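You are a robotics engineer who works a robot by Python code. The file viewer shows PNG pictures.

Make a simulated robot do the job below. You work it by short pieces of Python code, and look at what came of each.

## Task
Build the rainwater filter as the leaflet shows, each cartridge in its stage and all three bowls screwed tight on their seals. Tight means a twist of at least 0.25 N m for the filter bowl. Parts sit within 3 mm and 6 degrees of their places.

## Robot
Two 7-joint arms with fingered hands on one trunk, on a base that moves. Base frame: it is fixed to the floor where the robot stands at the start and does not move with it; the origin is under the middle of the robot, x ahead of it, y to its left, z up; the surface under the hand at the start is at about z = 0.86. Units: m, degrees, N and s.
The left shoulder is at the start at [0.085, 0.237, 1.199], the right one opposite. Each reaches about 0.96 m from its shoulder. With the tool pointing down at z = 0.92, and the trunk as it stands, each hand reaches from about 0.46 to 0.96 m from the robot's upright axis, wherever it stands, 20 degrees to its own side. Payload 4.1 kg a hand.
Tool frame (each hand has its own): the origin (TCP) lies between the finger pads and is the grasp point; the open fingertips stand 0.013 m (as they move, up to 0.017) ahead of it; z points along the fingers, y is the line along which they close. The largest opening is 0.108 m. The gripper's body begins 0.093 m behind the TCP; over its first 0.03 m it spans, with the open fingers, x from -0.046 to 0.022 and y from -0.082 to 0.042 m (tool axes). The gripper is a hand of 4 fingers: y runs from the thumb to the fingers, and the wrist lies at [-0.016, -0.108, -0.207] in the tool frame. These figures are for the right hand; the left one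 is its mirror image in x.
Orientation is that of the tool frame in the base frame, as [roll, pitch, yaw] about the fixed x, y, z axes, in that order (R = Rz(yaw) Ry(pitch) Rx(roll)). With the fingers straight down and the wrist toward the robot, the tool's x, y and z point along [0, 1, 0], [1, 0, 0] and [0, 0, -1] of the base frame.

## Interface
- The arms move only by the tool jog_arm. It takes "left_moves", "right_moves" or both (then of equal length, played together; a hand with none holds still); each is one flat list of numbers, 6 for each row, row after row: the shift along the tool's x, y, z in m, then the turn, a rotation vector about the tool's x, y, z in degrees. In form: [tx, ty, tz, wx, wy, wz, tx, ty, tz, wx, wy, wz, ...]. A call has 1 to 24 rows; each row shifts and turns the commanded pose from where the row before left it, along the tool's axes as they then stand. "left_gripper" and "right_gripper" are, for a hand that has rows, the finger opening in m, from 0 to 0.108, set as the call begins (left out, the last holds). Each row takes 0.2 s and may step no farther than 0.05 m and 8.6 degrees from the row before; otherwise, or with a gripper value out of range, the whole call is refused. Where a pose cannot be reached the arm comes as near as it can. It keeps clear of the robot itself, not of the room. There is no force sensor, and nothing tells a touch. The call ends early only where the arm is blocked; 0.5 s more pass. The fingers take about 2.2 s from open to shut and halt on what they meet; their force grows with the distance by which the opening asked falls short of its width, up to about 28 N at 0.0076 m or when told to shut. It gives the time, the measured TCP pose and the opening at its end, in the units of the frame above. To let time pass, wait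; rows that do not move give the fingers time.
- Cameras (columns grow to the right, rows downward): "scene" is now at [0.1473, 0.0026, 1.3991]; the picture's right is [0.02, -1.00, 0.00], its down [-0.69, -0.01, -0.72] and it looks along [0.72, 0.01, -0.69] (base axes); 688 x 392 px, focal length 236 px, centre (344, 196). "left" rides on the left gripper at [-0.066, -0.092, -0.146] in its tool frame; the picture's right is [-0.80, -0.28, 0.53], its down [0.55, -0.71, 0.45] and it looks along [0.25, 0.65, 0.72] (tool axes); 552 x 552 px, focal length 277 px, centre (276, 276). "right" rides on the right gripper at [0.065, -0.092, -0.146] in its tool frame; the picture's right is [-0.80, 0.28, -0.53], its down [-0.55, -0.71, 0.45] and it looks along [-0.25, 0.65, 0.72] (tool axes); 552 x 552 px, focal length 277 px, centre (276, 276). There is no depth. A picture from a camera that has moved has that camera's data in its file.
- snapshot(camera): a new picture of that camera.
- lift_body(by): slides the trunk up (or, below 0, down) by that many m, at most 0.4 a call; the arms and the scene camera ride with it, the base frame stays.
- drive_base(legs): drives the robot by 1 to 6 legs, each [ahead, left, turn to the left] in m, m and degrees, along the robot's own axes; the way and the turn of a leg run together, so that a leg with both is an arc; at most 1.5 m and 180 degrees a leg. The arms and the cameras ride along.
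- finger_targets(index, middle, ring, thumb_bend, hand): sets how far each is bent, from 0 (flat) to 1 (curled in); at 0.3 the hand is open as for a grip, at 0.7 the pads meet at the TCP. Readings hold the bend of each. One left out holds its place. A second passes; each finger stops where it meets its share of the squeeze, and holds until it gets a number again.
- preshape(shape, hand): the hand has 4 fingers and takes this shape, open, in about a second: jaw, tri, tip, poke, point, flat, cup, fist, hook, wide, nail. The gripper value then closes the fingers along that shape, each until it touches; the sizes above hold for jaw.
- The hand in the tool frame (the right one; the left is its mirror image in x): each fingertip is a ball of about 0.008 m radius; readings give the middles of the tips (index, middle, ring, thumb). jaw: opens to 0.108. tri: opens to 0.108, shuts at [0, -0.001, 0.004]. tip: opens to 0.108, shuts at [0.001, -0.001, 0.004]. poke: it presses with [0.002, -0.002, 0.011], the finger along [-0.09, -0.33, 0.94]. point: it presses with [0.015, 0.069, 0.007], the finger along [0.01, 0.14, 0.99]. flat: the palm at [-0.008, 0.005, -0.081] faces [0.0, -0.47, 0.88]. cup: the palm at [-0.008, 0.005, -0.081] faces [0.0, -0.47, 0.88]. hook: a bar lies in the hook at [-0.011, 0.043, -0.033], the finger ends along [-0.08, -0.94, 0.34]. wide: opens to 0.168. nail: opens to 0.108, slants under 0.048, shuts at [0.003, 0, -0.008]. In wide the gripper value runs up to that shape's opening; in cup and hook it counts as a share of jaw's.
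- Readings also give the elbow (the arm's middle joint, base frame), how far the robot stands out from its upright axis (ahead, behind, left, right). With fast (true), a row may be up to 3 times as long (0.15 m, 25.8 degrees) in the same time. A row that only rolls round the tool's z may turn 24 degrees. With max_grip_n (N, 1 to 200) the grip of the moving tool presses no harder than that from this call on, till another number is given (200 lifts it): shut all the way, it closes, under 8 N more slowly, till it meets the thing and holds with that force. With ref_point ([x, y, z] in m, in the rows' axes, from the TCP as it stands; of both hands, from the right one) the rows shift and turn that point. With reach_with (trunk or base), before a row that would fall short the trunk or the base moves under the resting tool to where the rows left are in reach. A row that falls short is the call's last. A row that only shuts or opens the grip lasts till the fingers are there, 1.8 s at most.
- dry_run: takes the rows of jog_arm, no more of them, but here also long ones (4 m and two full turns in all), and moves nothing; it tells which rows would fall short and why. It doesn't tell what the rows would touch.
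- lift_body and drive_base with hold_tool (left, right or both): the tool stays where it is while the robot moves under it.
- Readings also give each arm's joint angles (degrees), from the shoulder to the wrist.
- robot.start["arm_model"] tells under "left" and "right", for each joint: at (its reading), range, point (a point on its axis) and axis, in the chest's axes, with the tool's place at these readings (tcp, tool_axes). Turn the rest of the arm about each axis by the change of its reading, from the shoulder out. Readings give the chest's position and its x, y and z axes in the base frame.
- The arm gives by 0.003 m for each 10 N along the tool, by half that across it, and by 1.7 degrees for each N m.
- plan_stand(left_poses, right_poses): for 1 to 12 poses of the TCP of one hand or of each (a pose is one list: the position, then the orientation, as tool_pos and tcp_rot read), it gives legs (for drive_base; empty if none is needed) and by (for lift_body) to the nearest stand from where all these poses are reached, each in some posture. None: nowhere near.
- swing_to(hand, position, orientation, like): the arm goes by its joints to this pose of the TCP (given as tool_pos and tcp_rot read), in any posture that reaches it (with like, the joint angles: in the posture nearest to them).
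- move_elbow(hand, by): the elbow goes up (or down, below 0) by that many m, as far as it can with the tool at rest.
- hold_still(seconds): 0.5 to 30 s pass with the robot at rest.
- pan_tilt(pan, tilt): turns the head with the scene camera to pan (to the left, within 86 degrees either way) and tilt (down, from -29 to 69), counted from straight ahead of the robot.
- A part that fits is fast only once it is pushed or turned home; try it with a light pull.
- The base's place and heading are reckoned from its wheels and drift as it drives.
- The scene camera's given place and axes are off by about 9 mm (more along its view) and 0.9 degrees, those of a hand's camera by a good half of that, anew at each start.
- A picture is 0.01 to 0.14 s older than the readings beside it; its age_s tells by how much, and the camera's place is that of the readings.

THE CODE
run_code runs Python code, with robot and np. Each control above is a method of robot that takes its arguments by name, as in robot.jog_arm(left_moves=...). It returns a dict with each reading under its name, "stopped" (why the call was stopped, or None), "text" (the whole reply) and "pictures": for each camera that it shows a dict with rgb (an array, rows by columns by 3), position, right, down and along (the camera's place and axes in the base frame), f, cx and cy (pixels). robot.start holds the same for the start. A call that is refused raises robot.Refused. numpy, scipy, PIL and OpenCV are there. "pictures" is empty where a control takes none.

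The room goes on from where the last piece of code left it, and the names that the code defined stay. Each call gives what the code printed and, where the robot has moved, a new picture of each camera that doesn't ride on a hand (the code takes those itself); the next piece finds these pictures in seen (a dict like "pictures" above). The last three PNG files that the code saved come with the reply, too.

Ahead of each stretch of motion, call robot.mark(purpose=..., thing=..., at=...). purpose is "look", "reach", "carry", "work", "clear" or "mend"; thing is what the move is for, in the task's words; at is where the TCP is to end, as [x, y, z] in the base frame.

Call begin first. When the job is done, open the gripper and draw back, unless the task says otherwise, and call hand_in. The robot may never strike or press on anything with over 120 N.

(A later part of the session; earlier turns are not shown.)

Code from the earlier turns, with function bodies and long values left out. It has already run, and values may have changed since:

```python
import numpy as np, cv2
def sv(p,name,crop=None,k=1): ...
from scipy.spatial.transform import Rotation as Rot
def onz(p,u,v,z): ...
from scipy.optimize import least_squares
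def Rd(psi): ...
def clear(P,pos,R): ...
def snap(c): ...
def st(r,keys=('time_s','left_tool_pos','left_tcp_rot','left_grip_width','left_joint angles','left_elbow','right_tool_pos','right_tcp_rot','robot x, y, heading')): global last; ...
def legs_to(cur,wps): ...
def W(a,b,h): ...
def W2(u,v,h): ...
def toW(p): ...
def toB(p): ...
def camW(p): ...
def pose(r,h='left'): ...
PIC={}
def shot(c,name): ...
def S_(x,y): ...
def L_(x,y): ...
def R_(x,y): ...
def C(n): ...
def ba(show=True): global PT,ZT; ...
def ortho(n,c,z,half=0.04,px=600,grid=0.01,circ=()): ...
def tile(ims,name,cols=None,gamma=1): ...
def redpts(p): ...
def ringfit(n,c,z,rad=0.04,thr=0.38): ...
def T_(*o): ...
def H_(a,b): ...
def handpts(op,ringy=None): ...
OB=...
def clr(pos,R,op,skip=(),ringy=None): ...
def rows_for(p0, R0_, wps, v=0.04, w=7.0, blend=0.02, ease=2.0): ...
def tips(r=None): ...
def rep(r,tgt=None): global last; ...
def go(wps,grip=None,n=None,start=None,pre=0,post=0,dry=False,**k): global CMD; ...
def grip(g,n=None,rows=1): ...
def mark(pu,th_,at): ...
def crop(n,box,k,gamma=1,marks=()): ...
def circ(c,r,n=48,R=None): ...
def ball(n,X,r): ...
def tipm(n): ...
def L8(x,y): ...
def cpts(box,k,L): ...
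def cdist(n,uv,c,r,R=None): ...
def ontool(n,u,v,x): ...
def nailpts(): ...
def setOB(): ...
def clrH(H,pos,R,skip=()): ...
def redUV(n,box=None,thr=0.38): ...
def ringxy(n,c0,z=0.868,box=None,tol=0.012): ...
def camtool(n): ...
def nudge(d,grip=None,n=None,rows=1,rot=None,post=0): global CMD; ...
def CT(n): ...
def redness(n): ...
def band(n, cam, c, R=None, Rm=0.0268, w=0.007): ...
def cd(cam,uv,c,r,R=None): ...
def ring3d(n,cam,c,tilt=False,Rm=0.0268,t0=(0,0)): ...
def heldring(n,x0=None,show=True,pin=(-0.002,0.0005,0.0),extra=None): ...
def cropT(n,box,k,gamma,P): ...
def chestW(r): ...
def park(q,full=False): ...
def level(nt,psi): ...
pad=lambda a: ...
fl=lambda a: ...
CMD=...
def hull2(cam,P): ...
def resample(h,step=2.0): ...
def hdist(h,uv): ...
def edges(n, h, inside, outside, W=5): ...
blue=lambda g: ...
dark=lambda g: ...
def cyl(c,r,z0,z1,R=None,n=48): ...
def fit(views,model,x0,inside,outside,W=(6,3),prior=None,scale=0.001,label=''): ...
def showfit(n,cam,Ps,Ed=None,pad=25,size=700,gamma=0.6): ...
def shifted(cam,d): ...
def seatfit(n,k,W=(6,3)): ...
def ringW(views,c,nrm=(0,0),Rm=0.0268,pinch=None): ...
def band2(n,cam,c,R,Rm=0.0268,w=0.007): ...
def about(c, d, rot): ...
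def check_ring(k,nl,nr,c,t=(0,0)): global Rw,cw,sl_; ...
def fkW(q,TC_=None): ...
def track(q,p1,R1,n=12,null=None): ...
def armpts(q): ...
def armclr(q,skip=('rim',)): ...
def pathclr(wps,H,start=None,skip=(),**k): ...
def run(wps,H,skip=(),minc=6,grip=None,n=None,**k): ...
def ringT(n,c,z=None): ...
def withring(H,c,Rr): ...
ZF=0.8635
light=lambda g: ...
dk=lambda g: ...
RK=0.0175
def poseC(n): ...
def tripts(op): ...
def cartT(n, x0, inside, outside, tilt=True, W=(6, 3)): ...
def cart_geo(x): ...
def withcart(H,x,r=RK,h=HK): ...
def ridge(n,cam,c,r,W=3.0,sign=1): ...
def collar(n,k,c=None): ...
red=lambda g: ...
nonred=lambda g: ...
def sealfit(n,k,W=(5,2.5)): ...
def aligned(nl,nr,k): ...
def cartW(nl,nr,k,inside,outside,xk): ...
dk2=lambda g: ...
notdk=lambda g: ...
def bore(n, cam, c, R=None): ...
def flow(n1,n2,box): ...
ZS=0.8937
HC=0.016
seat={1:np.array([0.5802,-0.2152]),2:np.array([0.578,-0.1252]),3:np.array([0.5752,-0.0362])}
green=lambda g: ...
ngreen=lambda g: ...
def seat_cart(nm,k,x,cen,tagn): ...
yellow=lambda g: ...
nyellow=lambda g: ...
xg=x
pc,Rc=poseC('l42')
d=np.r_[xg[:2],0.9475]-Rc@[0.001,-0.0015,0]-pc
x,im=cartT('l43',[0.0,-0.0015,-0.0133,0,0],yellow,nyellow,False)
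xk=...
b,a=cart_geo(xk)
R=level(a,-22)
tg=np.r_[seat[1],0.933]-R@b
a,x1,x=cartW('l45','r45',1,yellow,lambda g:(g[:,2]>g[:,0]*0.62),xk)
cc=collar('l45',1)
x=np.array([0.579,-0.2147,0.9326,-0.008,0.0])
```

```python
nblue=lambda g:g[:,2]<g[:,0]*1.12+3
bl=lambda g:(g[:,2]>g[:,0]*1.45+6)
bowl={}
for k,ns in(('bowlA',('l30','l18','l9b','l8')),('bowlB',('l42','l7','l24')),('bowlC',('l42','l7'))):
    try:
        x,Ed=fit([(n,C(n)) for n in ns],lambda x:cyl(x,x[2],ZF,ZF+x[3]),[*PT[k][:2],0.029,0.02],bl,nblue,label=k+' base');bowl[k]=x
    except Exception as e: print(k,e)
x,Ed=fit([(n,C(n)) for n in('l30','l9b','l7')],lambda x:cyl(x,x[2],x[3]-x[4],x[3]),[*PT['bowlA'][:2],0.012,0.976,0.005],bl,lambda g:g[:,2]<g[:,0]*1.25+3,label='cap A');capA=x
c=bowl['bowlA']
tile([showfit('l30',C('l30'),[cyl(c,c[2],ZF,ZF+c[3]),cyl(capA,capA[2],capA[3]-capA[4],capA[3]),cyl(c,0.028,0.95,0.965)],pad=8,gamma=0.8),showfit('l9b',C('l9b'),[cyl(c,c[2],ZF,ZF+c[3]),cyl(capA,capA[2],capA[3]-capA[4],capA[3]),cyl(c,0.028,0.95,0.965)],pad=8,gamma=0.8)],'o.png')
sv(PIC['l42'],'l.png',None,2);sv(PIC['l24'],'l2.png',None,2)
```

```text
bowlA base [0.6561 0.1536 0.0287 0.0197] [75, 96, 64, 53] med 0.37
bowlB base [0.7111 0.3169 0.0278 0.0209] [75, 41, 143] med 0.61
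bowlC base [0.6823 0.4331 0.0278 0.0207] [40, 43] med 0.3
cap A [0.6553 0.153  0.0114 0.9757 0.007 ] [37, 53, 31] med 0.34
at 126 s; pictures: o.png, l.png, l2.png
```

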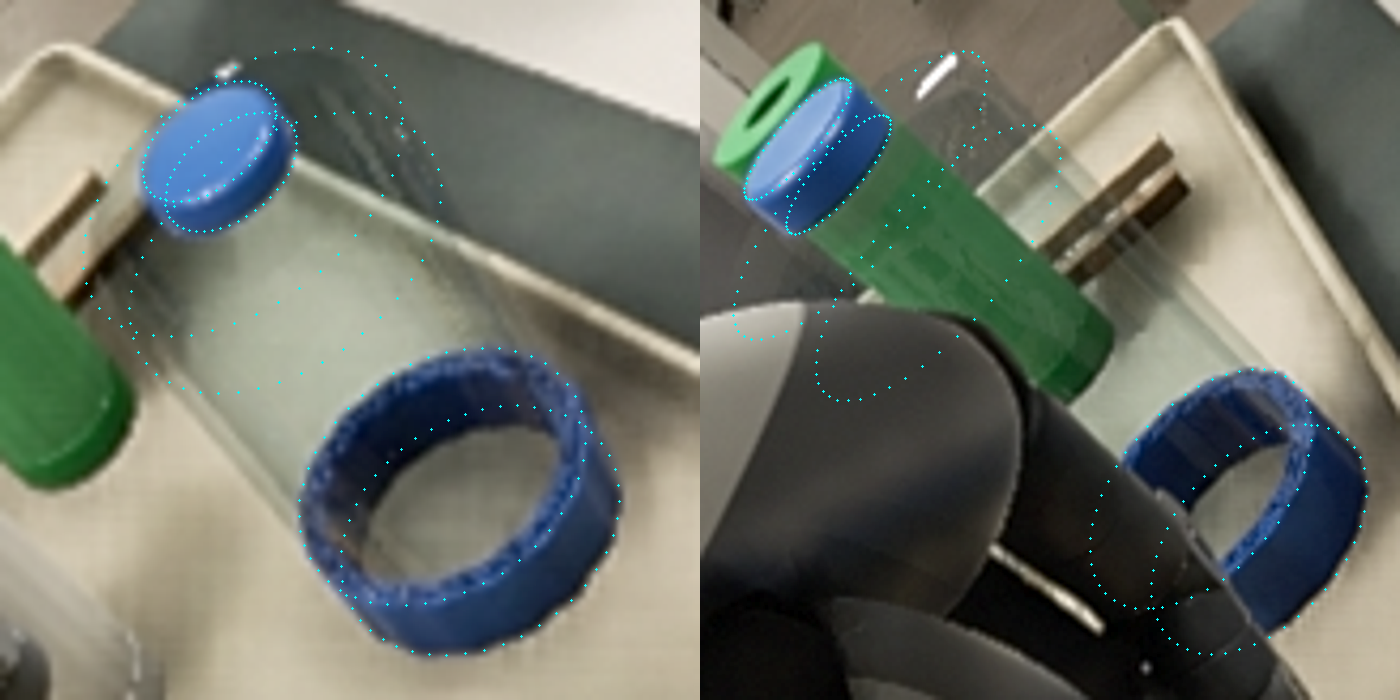

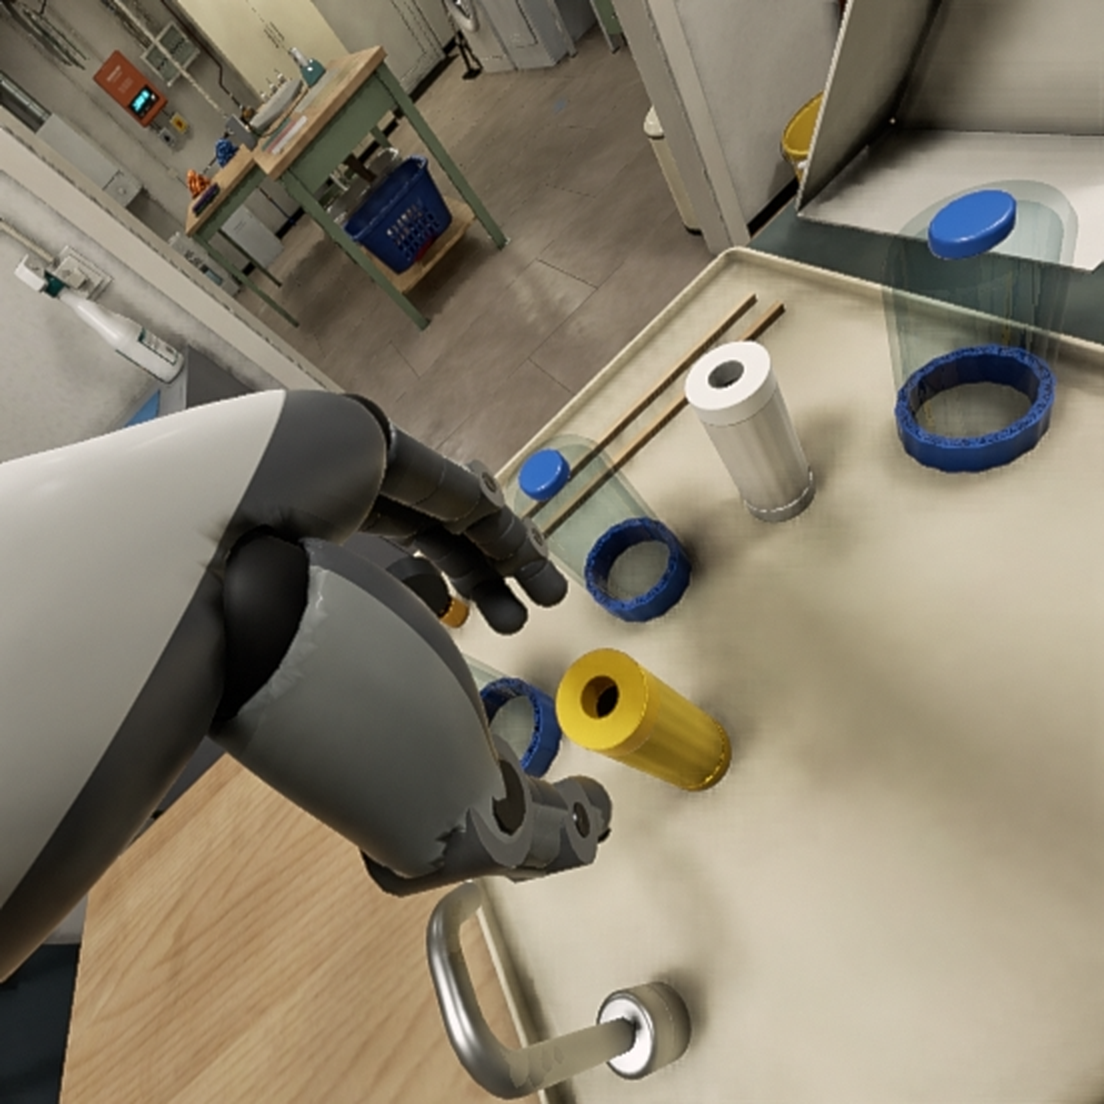

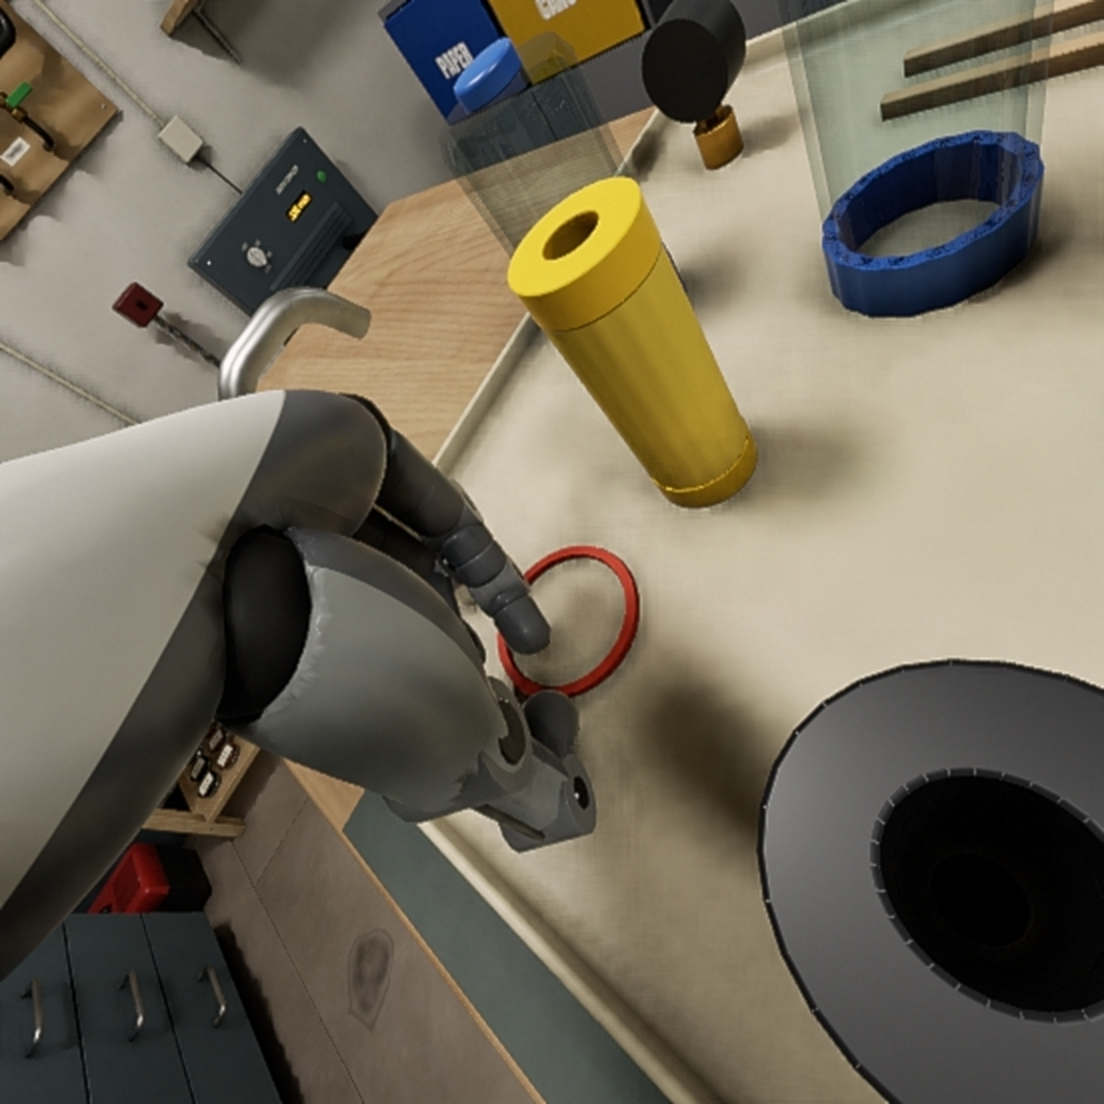

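```python
OB['c1']=(*seat[1],RK,0.990)
for k in('bowlA','bowlB','bowlC'): OB[k]=(*bowl[k][:2],0.0285,0.976)
ql=last['left_joint angles'];ZB=ZS+0.005+0.0865
for k in(1,2,3):
    q=track(ql,np.r_[seat[k],ZB],Rd(-20));print('seat',k)
    for ps in(20,40,55,20,-20,-60,-90,-110,-130,-150):
        q=track(q,np.r_[seat[k],ZB],Rd(ps),8);print('  ',ps,q.round(),fkW(q)[2][3].round(2),armclr(q),clrH(tripts(0.07),np.r_[seat[k],ZB],Rd(ps),('c%d'%k,)))
for k in('bowlA','bowlB','bowlC'): print(k,[(ps,*clrH(tripts(0.076),np.r_[bowl[k][:2],0.95],Rd(ps),(k,))) for ps in range(-60,61,15)])
```

```text
seat 1
   20 [  73.   -5.  -75.   80.   34. -105.  111.] [0.42 0.1  1.17] (110, 'c1') (45, 'c2')
   40 [  74.  -12.  -71.   69.   35. -114.  124.] [0.4  0.06 1.17] (110, 'c1') (36, 'c2')
   55 [  75.  -17.  -67.   57.   37. -118.  132.] [0.39 0.03 1.17] (110, 'c1') (27, 'c2')
   20 [  73.   -5.  -75.   80.   34. -106.  111.] [0.42 0.1  1.17] (110, 'c1') (45, 'c2')
   -20 [ 74.   8. -79.  93.  35. -81.  83.] [0.45 0.18 1.18] (110, 'c1') (52, 'c2')
   -60 [ 77.  16. -81.  94.  52. -53.  42.] [0.47 0.22 1.22] (104, 'c2') (25, 'c2')
   -90 [ 82.  16. -80.  85.  87. -45.  -7.] [0.47 0.21 1.25] (70, 'leaf11') (20, 'c2')
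   -110 [ 81.  11. -73.  73. 103. -57. -41.] [0.47 0.18 1.24] (39, 'leaf12') (27, 'c2')
   -130 [ 83.   3. -68.  57. 111. -74. -68.] [0.46 0.13 1.24] (20, 'leaf13') (40, 'c2')
   -150 [ 88. -10. -63.  29. 111. -92. -97.] [0.42 0.04 1.25] (11, 'leaf16') (49, 'leaf18')
seat 2
   20 [  68.    8.  -75.   98.   33. -110.  112.] [0.44 0.19 1.15] (110, 'c2') (44, 'c3')
   40 [  67.    2.  -71.   89.   34. -121.  125.] [0.43 0.15 1.14] (110, 'c2') (35, 'c3')
   55 [  66.   -3.  -67.   82.   35. -127.  135.] [0.42 0.12 1.13] (110, 'c2') (26, 'c3')
   20 [  68.    8.  -75.   98.   33. -110.  112.] [0.44 0.19 1.15] (110, 'c2') (44, 'c3')
   -20 [ 69.  21. -79. 107.  33. -82.  83.] [0.45 0.27 1.18] (110, 'c2') (49, 'c1')
   -60 [ 74.  29. -82. 106.  51. -51.  42.] [0.46 0.31 1.22] (104, 'c3') (24, 'c1')
   -90 [ 81.  29. -84.  98.  88. -42.  -8.] [0.47 0.29 1.27] (65, 'leaf5') (19, 'c3')
   -110 [ 80.  24. -77.  87. 106. -54. -41.] [0.47 0.27 1.25] (35, 'leaf5') (21, 'c1')
   -130 [ 80.  18. -72.  75. 114. -70. -66.] [0.47 0.23 1.25] (16, 'leaf7') (30, 'c1')
   -150 [ 82.  11. -70.  63. 117. -85. -86.] [0.47 0.18 1.25] (8, 'leaf9') (41, 'c1')
seat 3
   20 [  64.   21.  -75.  111.   32. -110.  112.] [0.44 0.28 1.15] (110, 'c3') (62, 'c2')
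   40 [  62.   14.  -70.  105.   34. -123.  125.] [0.43 0.24 1.13] (110, 'c3') (47, 'c2')
   55 [  61.    9.  -66.   98.   35. -131.  135.] [0.42 0.21 1.11] (110, 'c3') (36, 'c2')
   20 [  64.   21.  -75.  112.   32. -110.  112.] [0.44 0.28 1.15] (110, 'c3') (62, 'c2')
   -20 [ 66.  33. -79. 118.  32. -80.  81.] [0.44 0.35 1.18] (110, 'c3') (48, 'c2')
   -60 [ 72.  41. -83. 115.  52. -48.  39.] [0.44 0.39 1.24] (110, 'leaf2') (23, 'c2')
   -90 [ 80.  41. -86. 106.  92. -39. -13.] [0.45 0.37 1.29] (63, 'leaf0') (21, 'c2')
   -110 [ 79.  37. -79.  97. 110. -53. -45.] [0.46 0.35 1.27] (32, 'leaf0') (21, 'c2')
   -130 [ 78.  31. -75.  86. 118. -69. -68.] [0.47 0.31 1.26] (12, 'leaf1') (29, 'c2')
   -150 [ 80.  25. -73.  77. 120. -83. -87.] [0.47 0.27 1.26] (5, 'leaf3') (40, 'leaf6')
bowlA [(-60, 39, 'white'), (-45, 48, 'leaf0'), (-30, 44, 'white'), (-15, 42, 'white'), (0, 36, 'white'), (15, 32, 'white'), (30, 22, 'white'), (45, 16, 'white'), (60, 8, 'leaf1')]
bowlB [(-60, 26, 'white'), (-45, 36, 'white'), (-30, 48, 'white'), (-15, 60, 'white'), (0, 60, 'bowlC'), (15, 52, 'white'), (30, 40, 'white'), (45, 29, 'white'), (60, 19, 'white')]
bowlC [(-60, 37, 'bowlB'), (-45, 39, 'gauge'), (-30, 31, 'gauge'), (-15, 27, 'gauge'), (0, 28, 'gauge'), (15, 27, 'gauge'), (30, 31, 'gauge'), (45, 39, 'gauge'), (60, 50, 'gauge')]
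at 126 s; pictures: none, as the robot has not moved
```

```python
mark('clear','yellow cartridge',CMD[0]+[0,0,0.04])
grip(0.056)
R=Rd(0);tg=np.r_[bowl['bowlA'][:2],1.005]
mark('reach','filter bowl',[*tg[:2],0.95])
run([(CMD[0]+[0,0,0.06],CMD[1]),(np.array([0.62,0.09,1.035]),Rd(-5)),(tg+[0,0,0.012],R),(tg,R)],tripts(0.07),skip=('c1',),grip=0.078,v=[0.025,0.048,0.04,0.02])
shot('left','l46');shot('right','r46')
RB=0.0283;HB=0.020
def bowlfit(views,x0,tilt=0.05,zs=0.002,flip=False,W=(5,2.5),base_in=bl,base_out=nblue):
    # x: foot centre, tilt; fits the blue foot ring and the blue cap together
    x=np.array(x0,float);sg=-1 if flip else 1
    Rb=lambda x:Rot.from_rotvec([x[3],x[4],0]).as_matrix()
    m1=lambda x:cyl(x[:3],RB,0,sg*HB,Rb(x));m2=lambda x:cyl(x[:3],0.0114,sg*0.1055,sg*0.1122,Rb(x))
    for w in W:
        Ed=[(cam,m,edges(n,hull2(cam,m(x)),i_,o_,w)) for n,cam in views for m,i_,o_ in((m1,base_in,base_out),(m2,bl,lambda g:g[:,2]<g[:,0]*1.25+3))]
        s=least_squares(lambda x:np.concatenate([hdist(hull2(cam,m(x)),e) for cam,m,e in Ed if len(e)]+[[(x[2]-x0[2])/zs],(x[3:]-x0[3:])/tilt]),x,x_scale=[.001,.001,.001,.01,.01],loss='cauchy',f_scale=0.5);x=s.x
    print('bowl',x[:3],np.degrees(x[3:]).round(1),[len(e) for _,_,e in Ed],np.median(abs(s.fun)).round(2))
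    return x,[showfit(n,cam,[m1(x),m2(x)],np.vstack([Ed[2*i][2],Ed[2*i+1][2]]),pad=14,gamma=0.7) for i,(n,cam) in enumerate(views)]
xb,ims=bowlfit([('l46',C('l46'))],np.r_[bowl['bowlA'][:2],ZF,0,0],tilt=0.001,zs=0.0003)
tile(ims+[crop('r46',(0,220,220,400),3.2,0.55)],'o.png')
```

```text
t 128.0 stop None p [ 0.5854 -0.2166  0.9752] rpy [-179.7   -0.1   68. ] grip 0.0559 q [73.1, 8.1, -80.1, 92.5, 34.5, -78.2, 81.0] elb [0.451 0.18  1.179] err [-0.5  0.1 -1. ] [-0.03  0.12  0.  ]
[[-0.0095  0.0341  0.0037]
 [ 0.01    0.0356  0.004 ]
 [ 0.0263 -0.0065 -0.0603]
 [ 0.0047 -0.0356  0.0033]] [0.49, 0.5, 0.95, 0.49]
rows 14 hand (18, 'bowlA', array([0.656, 0.154, 1.005])) arm (109, 'c2', array([ 0.586, -0.217,  0.982])) q [ 59.  52. -69. 116.  36. -78.  80.]
t 131.1 stop None p [0.658  0.1531 1.0053] rpy [179.8   0.1  90.2] grip 0.0784 q [59.9, 52.0, -69.9, 116.7, 36.2, -77.5, 81.1] elb [0.382 0.472 1.208] err [ 1.9 -0.5  0.3] [-0.1 -0.2  0.2]
bowl [0.6547 0.1532 0.8656] [0.3 0. ] [89, 55] 0.24
at 131 s; pictures: scene, o.png
```

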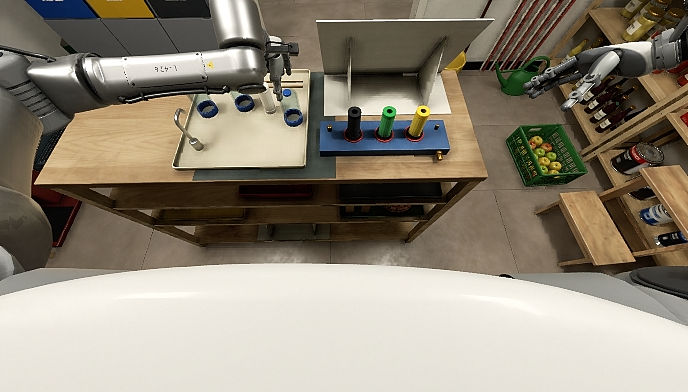

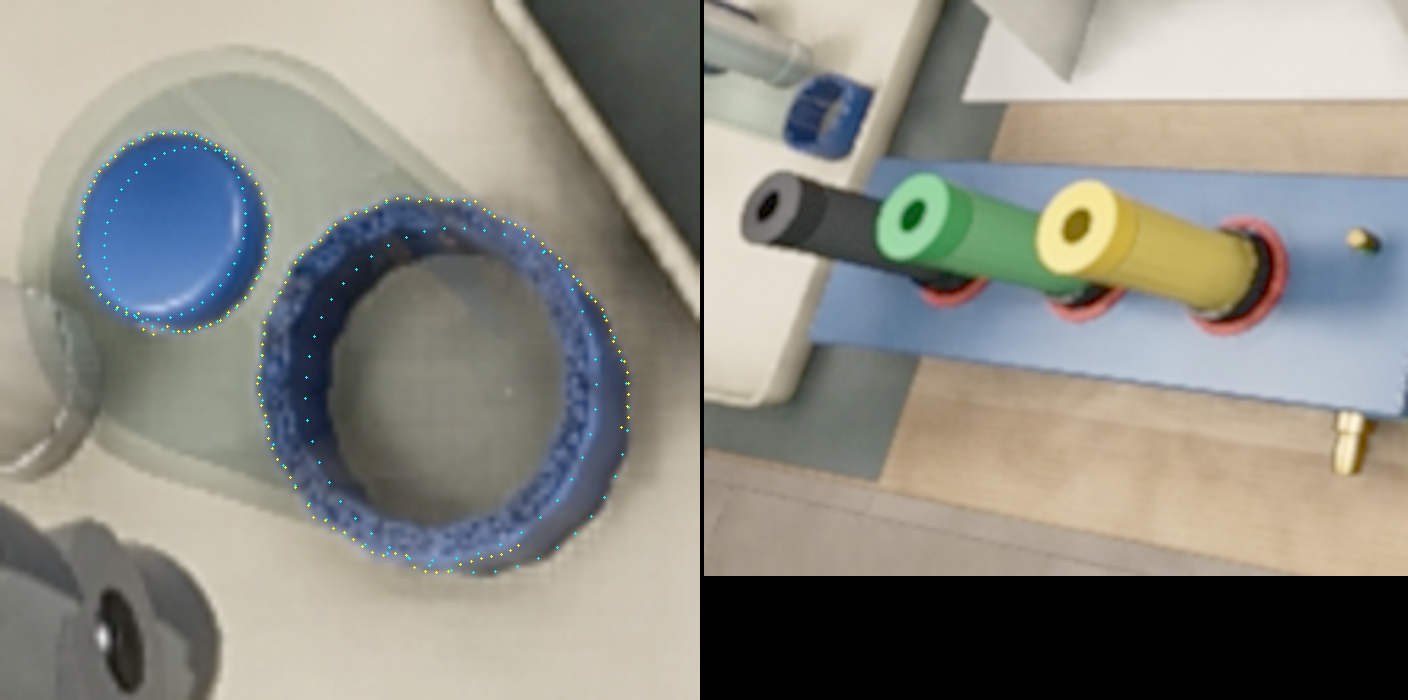

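```python
pc,Rc=poseC('l46');d=xb[:3]+[0,0,0.086]-Rc@[0.001,-0.001,0]-pc;print(d)
run([(CMD[0]+d*[1,1,0.4],CMD[1]),(CMD[0]+d,CMD[1])],tripts(0.078),skip=('bowlA',),v=0.015)
shot('left','l47')
xt,ims=bowlfit([('l47',CT('l47'))],[0.001,-0.001,0.086,0,0],tilt=0.002,flip=True)
if np.hypot(xt[0]-0.001,xt[1]+0.001)<0.003:
    grip(0.0,n=12);mark('carry','filter bowl',[*seat[1],0.985])
    run([(CMD[0]+[0,0,0.045],CMD[1])],tripts(0.056),skip=('bowlA',),v=0.02)
    shot('left','l48');print(tips())
    xt,im2=bowlfit([('l48',CT('l48'))],xt,flip=True);ims+=im2
tile(ims,'o.png')
```

```text
[-0.002  -0.0023 -0.0523]
rows 6 hand (39, 'white', array([0.654, 0.151, 0.953])) arm (117, 'leaf0', array([0.656, 0.153, 1.002])) q [ 56.  50. -73. 113.  31. -74.  82.]
t 132.6 stop None p [0.654  0.1531 0.9503] rpy [-179.9   -0.1   90.2] grip 0.0784 q [56.0, 49.9, -73.0, 113.4, 30.4, -73.9, 82.4] elb [0.371 0.466 1.18 ] err [-0.   1.8 -2.4] [0.1 0.1 0.2]
bowl [-0.0012  0.0004  0.0856] [-0.   0.3] [102, 66] 0.33
t 134.3 stop None p [0.6539 0.1532 0.9505] rpy [-179.9    0.    90.3] grip 0.0486 q [56.0, 50.0, -72.9, 113.4, 30.4, -73.9, 82.4] elb [0.373 0.466 1.182] err [-0.1  1.9 -2.2] [-0.   0.1  0.3]
[[-0.0091  0.0318  0.0035]
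 [ 0.0102  0.0303  0.0038]
 [ 0.0264 -0.0074 -0.0624]
 [ 0.0031 -0.0349  0.0029]] [0.52, 0.54, 0.97, 0.51]
rows 5 hand (41, 'white', array([0.654, 0.151, 0.954])) arm (117, 'leaf0', array([0.654, 0.151, 0.956])) q [ 60.  52. -71. 116.  36. -77.  81.]
t 135.8 stop None p [0.6522 0.1514 0.9972] rpy [-179.9    0.    90.3] grip 0.0474 q [59.1, 51.8, -70.1, 117.2, 35.3, -77.8, 81.6] elb [0.379 0.471 1.201] err [-1.9  0.1 -0.5] [-0.   0.1  0.3]
[[-0.0111  0.0314  0.004 ]
 [ 0.0093  0.0288  0.0037]
 [ 0.0271 -0.0051 -0.0711]
 [ 0.0028 -0.0352  0.0024]]
bowl [-0.0018 -0.0047  0.0857] [0.1 0.2] [101, 68] 0.31
at 136 s; pictures: scene, o.png
```

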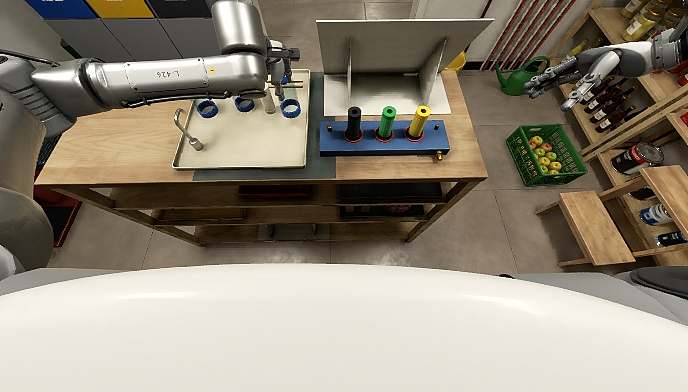

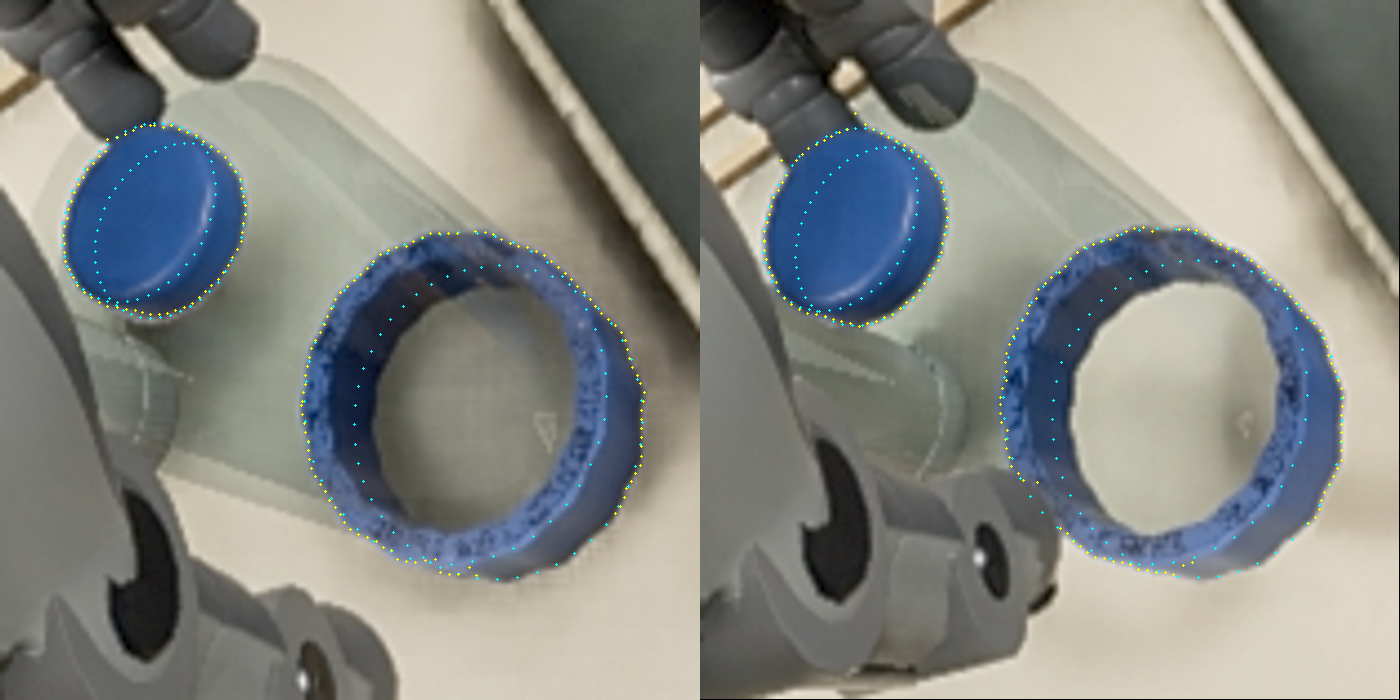

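```python
def withbowl(H,xt): return np.vstack([H,[[xt[0],xt[1],xt[2]-h,RB] for h in np.linspace(0.015,0.085,5)],np.c_[circ(xt[:3],RB,12),np.full(12,0.001)]])
OB.pop('bowlA')
def bowl_R(xt,ps): return level(Rot.from_rotvec([xt[3],xt[4],0]).as_matrix()[:,2],ps)
R=bowl_R(xt,3);tg=np.r_[seat[1],1.003]-R@xt[:3]
run([(np.array([0.63,0.13,1.075]),CMD[1]),(np.array([0.585,0.03,1.105]),R),(tg+[0,0.01,0.015],R),(tg,R)],withbowl(tripts(0.056),xt),minc=-3,v=[0.04,0.045,0.045,0.015])
shot('left','l49');shot('right','r49')
tile([crop('l49',(220,260,400,440),3.9,0.7),crop('r49',(0,220,220,400),3.2,0.55)],'o.png')
```

```text
rows 13 hand (0, 'c1', array([ 0.585, -0.213,  1.089])) arm (118, 'leaf0', array([0.651, 0.149, 1.007])) q [  85.    6.  -73.   93.   46. -100.  102.]
t 138.9 stop None p [ 0.5854 -0.2114  1.0884] rpy [-179.7    0.1   93.2] grip 0.0472 q [90.1, 7.8, -78.3, 94.3, 51.4, -95.5, 106.3] elb [0.465 0.147 1.292] err [ 0.7  1.5 -0.3] [0.1  0.37 0.2 ]
at 139 s; pictures: scene, o.png
```

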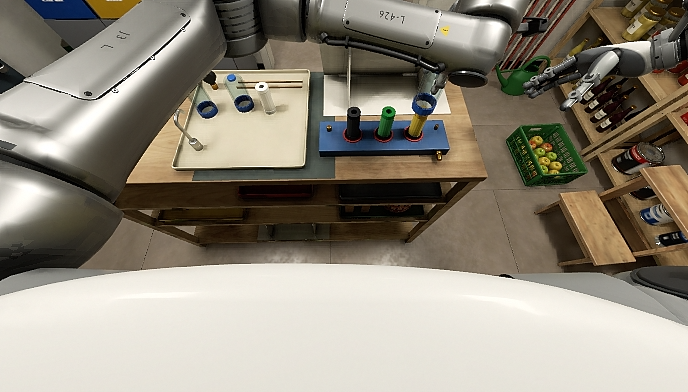

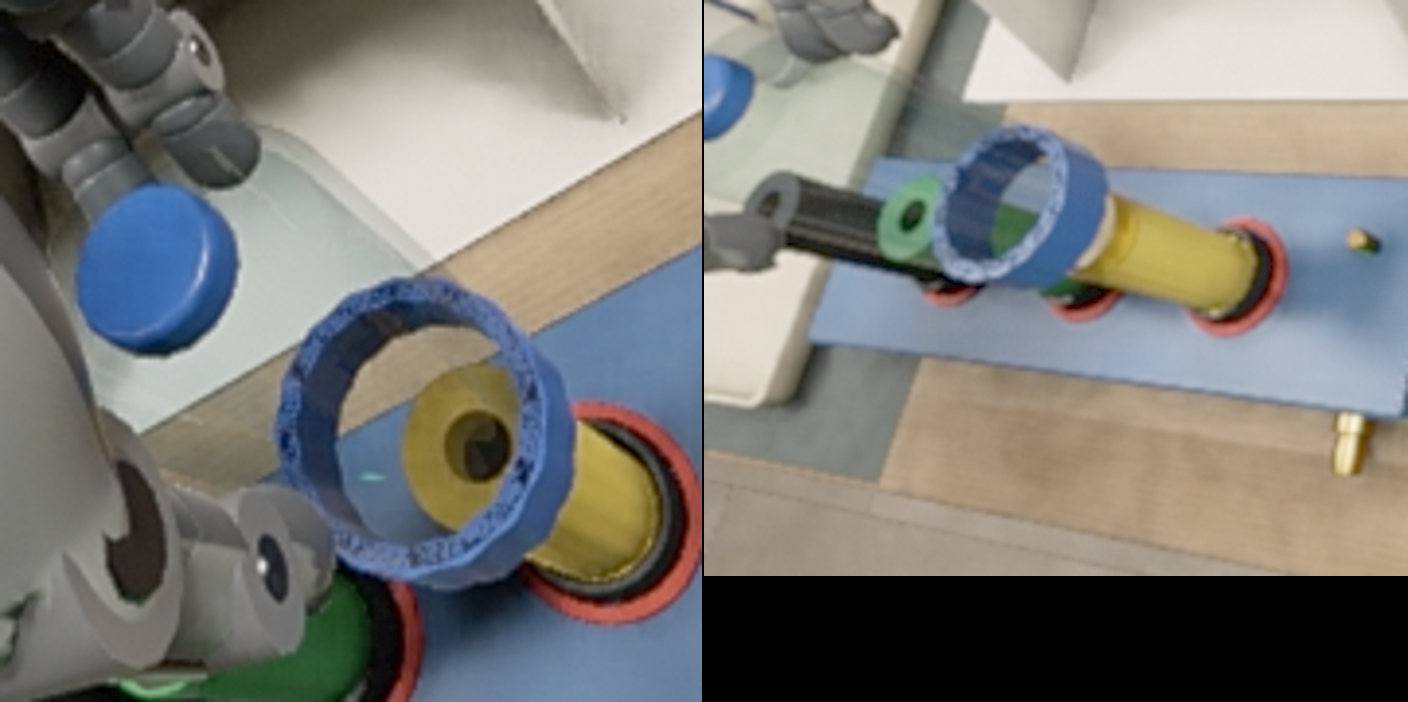

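```python
def foot(n,xt):
    pc,Rc=poseC(n);return pc+Rc@xt[:3]
top=onz(C('l49'),220+478/3.9,260+446/3.9,0.990);f_=foot('l49',xt);print(top,f_,sealfit('l49',1))
xt2,ims=bowlfit([('l49',CT('l49'))],xt,flip=True,base_out=lambda g:g[:,2]<g[:,0]*1.15+3);tile(ims,'o.png')
off=top[:2]-f_[:2];print(off)
if np.linalg.norm(off)<0.005:
    pf=CMD[0]+CMD[1]@xt[:3];R=bowl_R(xt,22)
    go([(CMD[0]+[*off,-0.006],CMD[1]),(pf+[*off,0.922-f_[2]]-R@xt[:3],R)],start=CMD,v=[0.006,0.013])
    shot('left','l50');shot('right','r50')
    tile([crop('l50',(230,270,390,430),4.4,0.7),crop('r50',(50,230,210,390),4.4,0.55)],'o2.png')
```

```text
seal l49 1 [ 0.5793 -0.216 ] [59] med 0.2
[ 0.5784 -0.216   0.99  ] [ 0.5795 -0.2135  1.0018] [ 0.5793 -0.216 ]
bowl [-0.0005 -0.005   0.0852] [0.  1.5] [96, 68] 0.3
[-0.0011 -0.0025]
t 141.2 stop None p [ 0.5816 -0.2145  1.0082] rpy [180.   -0.1 112.3] grip 0.0472 q [87.5, 0.1, -85.0, 84.6, 52.9, -99.6, 124.1] elb [0.451 0.102 1.251] err [-0.9 -0.5 -0.7] [0.28 0.18 0.3 ]
at 141 s; pictures: scene, o.png, o2.png
```

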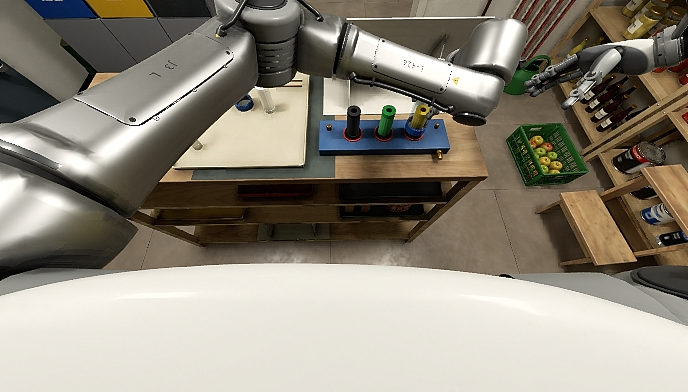

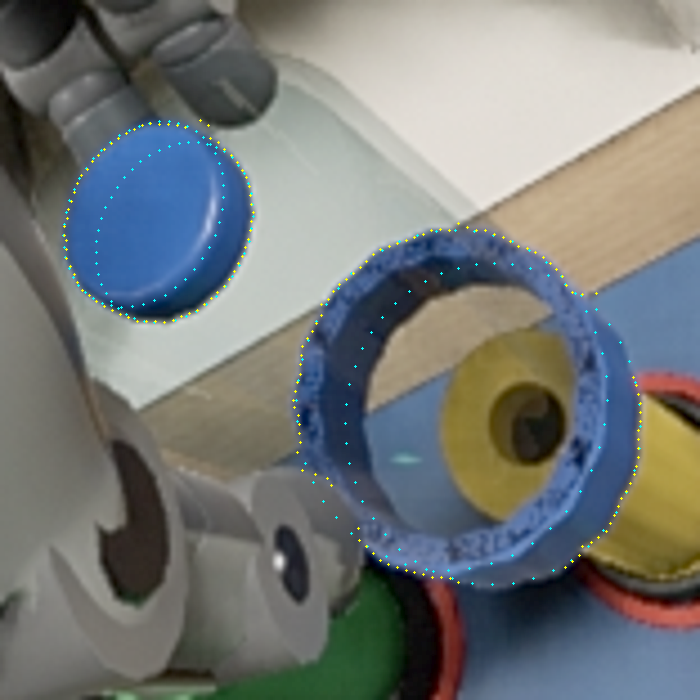

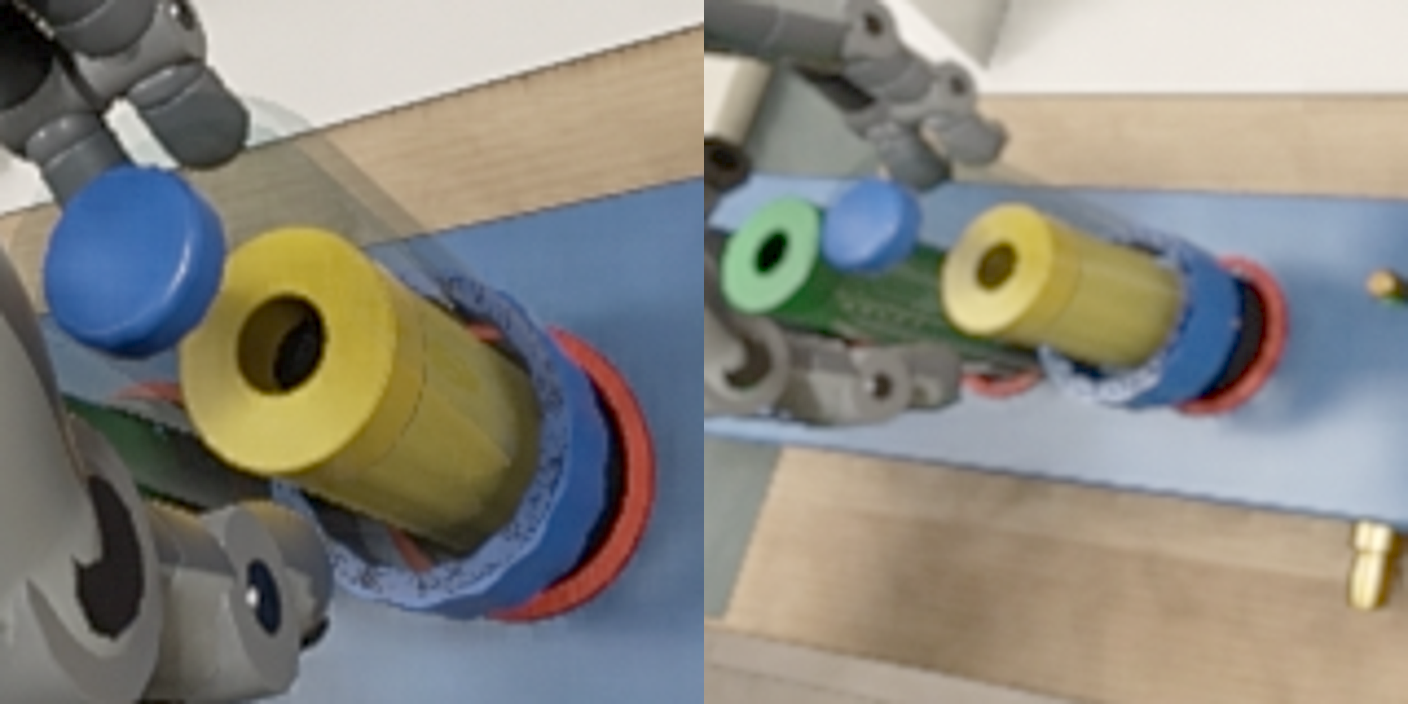

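```python
for n,q in(('l50',(360,370)),('l50',(385,340)),('l50',(340,405)),('l50',(330,420)),('r50',(165,305)),('r50',(165,270)),('r50',(190,330))): print(n,q,PIC[n]['rgb'][q[1],q[0]])
sat=lambda g:(g[:,2]>g[:,0]*2.15+3);nsat=lambda g:(g[:,2]<g[:,0]*1.95+3)
xt3,ims=bowlfit([('l50',CT('l50'))],xt2,flip=True,base_in=sat,base_out=nsat,W=(3,2),zs=0.0005)
a,cL,cR=aligned('l50','r50',1);f_=foot('l50',xt3);pc,Rc=poseC('l50');ax=-Rc@Rot.from_rotvec([xt3[3],xt3[4],0]).as_matrix()[:,2]
xw,im2=bowlfit([('l50',cL),('r50',cR)],np.r_[f_,-ax[1],ax[0]],base_in=sat,base_out=nsat,W=(3,2))
print('left',((f_[:2]-a)*1000).round(1),f_[2],np.degrees([-ax[1],ax[0]]),'both',((xw[:2]-a)*1000).round(1))
tile(im2,'o.png')
```

```text
l50 (360, 370) [20 47 99]
l50 (385, 340) [ 57  81 113]
l50 (340, 405) [22 36 69]
l50 (330, 420) [ 99 118 145]
r50 (165, 305) [14 44 97]
r50 (165, 270) [162 134 101]
r50 (190, 330) [144 159 179]
bowl [-0.0004 -0.005   0.0863] [0.5 1.3] [50, 53] 0.18
seal l50 1 [ 0.5794 -0.2176] [56] med 0.31
seal r50 1 [ 0.582 -0.212] [31] med 0.07
bowl [ 0.5769 -0.2166  0.9205] [0.9 0.8] [50, 52, 29, 24] 0.3
left [-2.7  1.1] 0.920885325836831 [1.0472 0.836 ] both [-2.5  1. ]
at 141 s; pictures: o.png
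```

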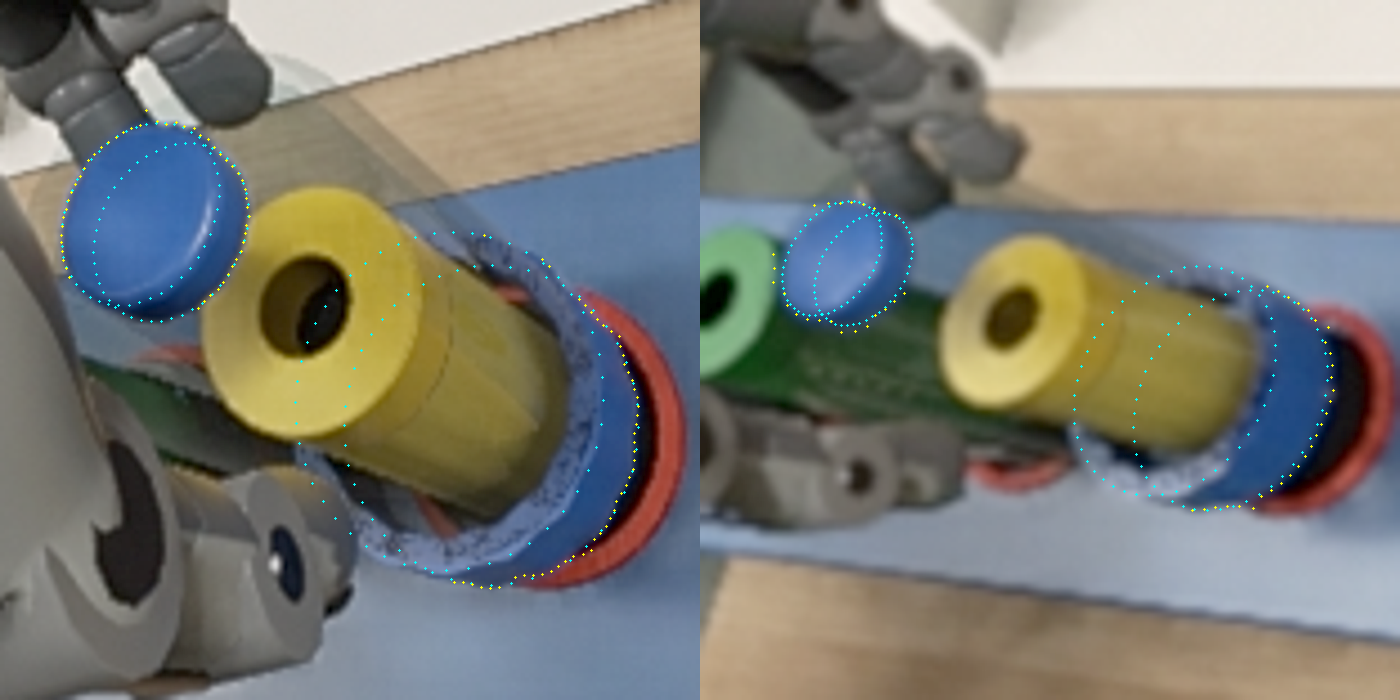

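```python
rot=np.array([-1.0,-0.8,0]);d1=about(f_,np.array([0.0019,-0.0013,-0.005]),rot);R2=Rot.from_rotvec(rot,degrees=True).as_matrix()@CMD[1]
go([(CMD[0]+d1,R2),(CMD[0]+[d1[0],d1[1],-0.0155],R2)],start=CMD,v=0.004,ease=1,post=1)
def bowlcheck(nl,nr,k,xt,show=True):
    xt3,ims=bowlfit([(nl,CT(nl))],xt,flip=True,base_in=sat,base_out=nsat,W=(3,2),zs=0.0005)
    f_=foot(nl,xt3);pc,Rc=poseC(nl);ax=-Rc@Rot.from_rotvec([xt3[3],xt3[4],0]).as_matrix()[:,2]
    print('foot',f_,'by reading',PIC[nl]['pose'][0]+PIC[nl]['pose'][1]@xt3[:3],'tilt',np.degrees([-ax[1],ax[0]]).round(1))
    if show: tile([crop(nl,(230,270,390,430),4.4,0.7),crop(nr,{1:(70,240,210,380),2:(25,230,165,370),3:(0,220,140,360)}[k],5,0.55)],'o.png')
    return xt3,f_
shot('left','l51');shot('right','r51');print(tips())
xt4,f_=bowlcheck('l51','r51',1,xt3);sealfit('l51',1)
```

```text
t 142.9 stop None p [ 0.5835 -0.2143  0.9975] rpy [179.7   1.5 112.2] grip 0.0469 q [86.1, 0.4, -85.9, 85.0, 50.7, -98.2, 125.2] elb [0.449 0.108 1.242] err [ 0.3 -0.5  4.1] [-0.1  0.1  0.2]
[[-0.0107  0.0315  0.0037]
 [ 0.0091  0.0279  0.0028]
 [ 0.0271 -0.0051 -0.0711]
 [ 0.0027 -0.0338  0.0028]]
bowl [-0.0003 -0.0058  0.085 ] [0.3 2. ] [50, 57] 0.29
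foot [ 0.5791 -0.2181  0.9101] by reading [ 0.5795 -0.2186  0.9125] tilt [0.4 0.1]
seal l51 1 [ 0.58   -0.2174] [43] med 0.13
at 143 s; pictures: scene, o.png
```

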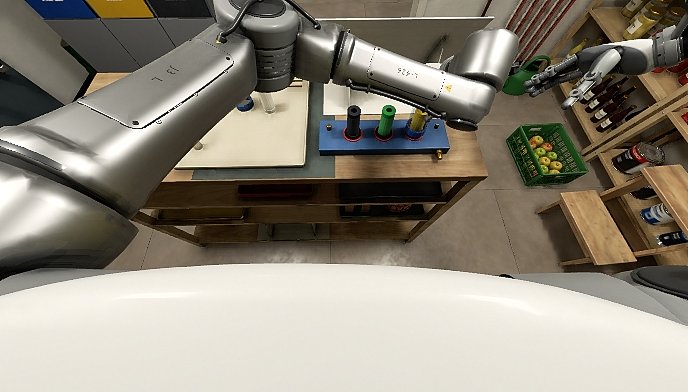

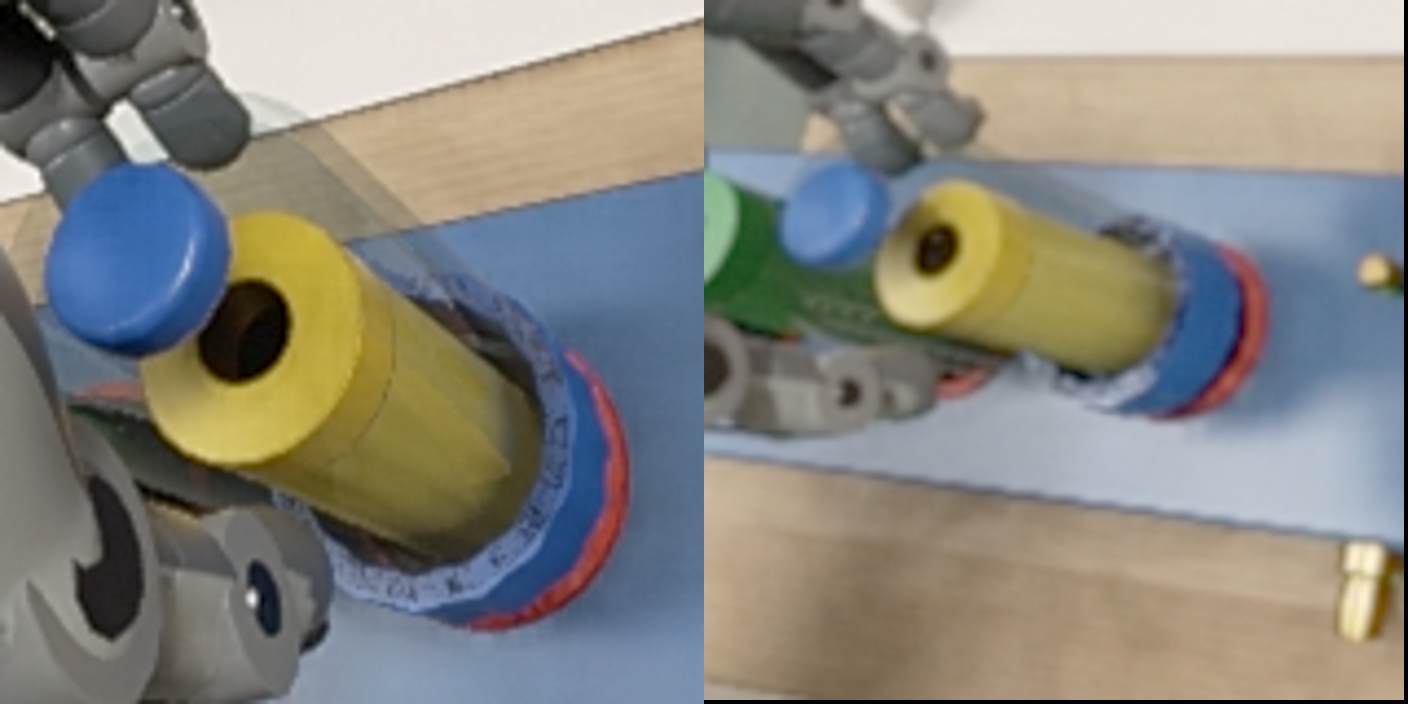

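```python
ZCT=ZS+HC
# collar against seal, from clear views, with the present heights
for n,k in(('l22',1),('l23',1),('l27',1),('l28',1),('l29',1),('l41',1),('l17',1),('l45',1),('l35',1),('r18',1),('r38',1),('r42',1)):
    try:
        import io,contextlib
        with contextlib.redirect_stdout(io.StringIO()): a_=collar(n,k);b_=sealfit(n,k)
        print(n,a_,((b_-a_)*1000).round(1))
    except Exception as e: print(n,'-')
a,cL,cR=aligned('l51','r51',1)
xw,im2=bowlfit([('l51',cL),('r51',cR)],np.r_[f_,0,0],base_in=sat,base_out=nsat,W=(3,2));print(((xw[:2]-a)*1000).round(1))
tile(im2,'o.png')
tile([crop('l51',(285,325,380,420),12,0.5)],'o2.png')
```

```text
l22 [ 0.5804 -0.2143] [ 1. -0.]
l23 [ 0.5806 -0.2144] [ 0.9 -0. ]
l27 [ 0.5816 -0.2148] [ 0.9 -0.1]
l28 [ 0.583  -0.2175] [ 0.6 -0. ]
l29 [ 0.5823 -0.2146] [ 0.8 -0.1]
l41 [ 0.5808 -0.215 ] [1.  0.1]
l17 [ 0.5796 -0.2162] [1.4 0.1]
l45 [ 0.581  -0.2148] [1.5 0.5]
l35 [ 0.5814 -0.2144] [ 0.8 -0.1]
r18 [ 0.5812 -0.2122] [ 0.7 -0.1]
r38 [ 0.5813 -0.2123] [0.6 0. ]
r42 [ 0.5814 -0.2121] [ 0.6 -0. ]
seal l51 1 [ 0.58   -0.2174] [43] med 0.13
seal r51 1 [ 0.5822 -0.212 ] [24] med 0.09
bowl [ 0.5791 -0.2182  0.9101] [0.4 0.1] [50, 56, 28, 26] 0.38
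[-0.9 -0.8]
at 143 s; pictures: o.png, o2.png
```

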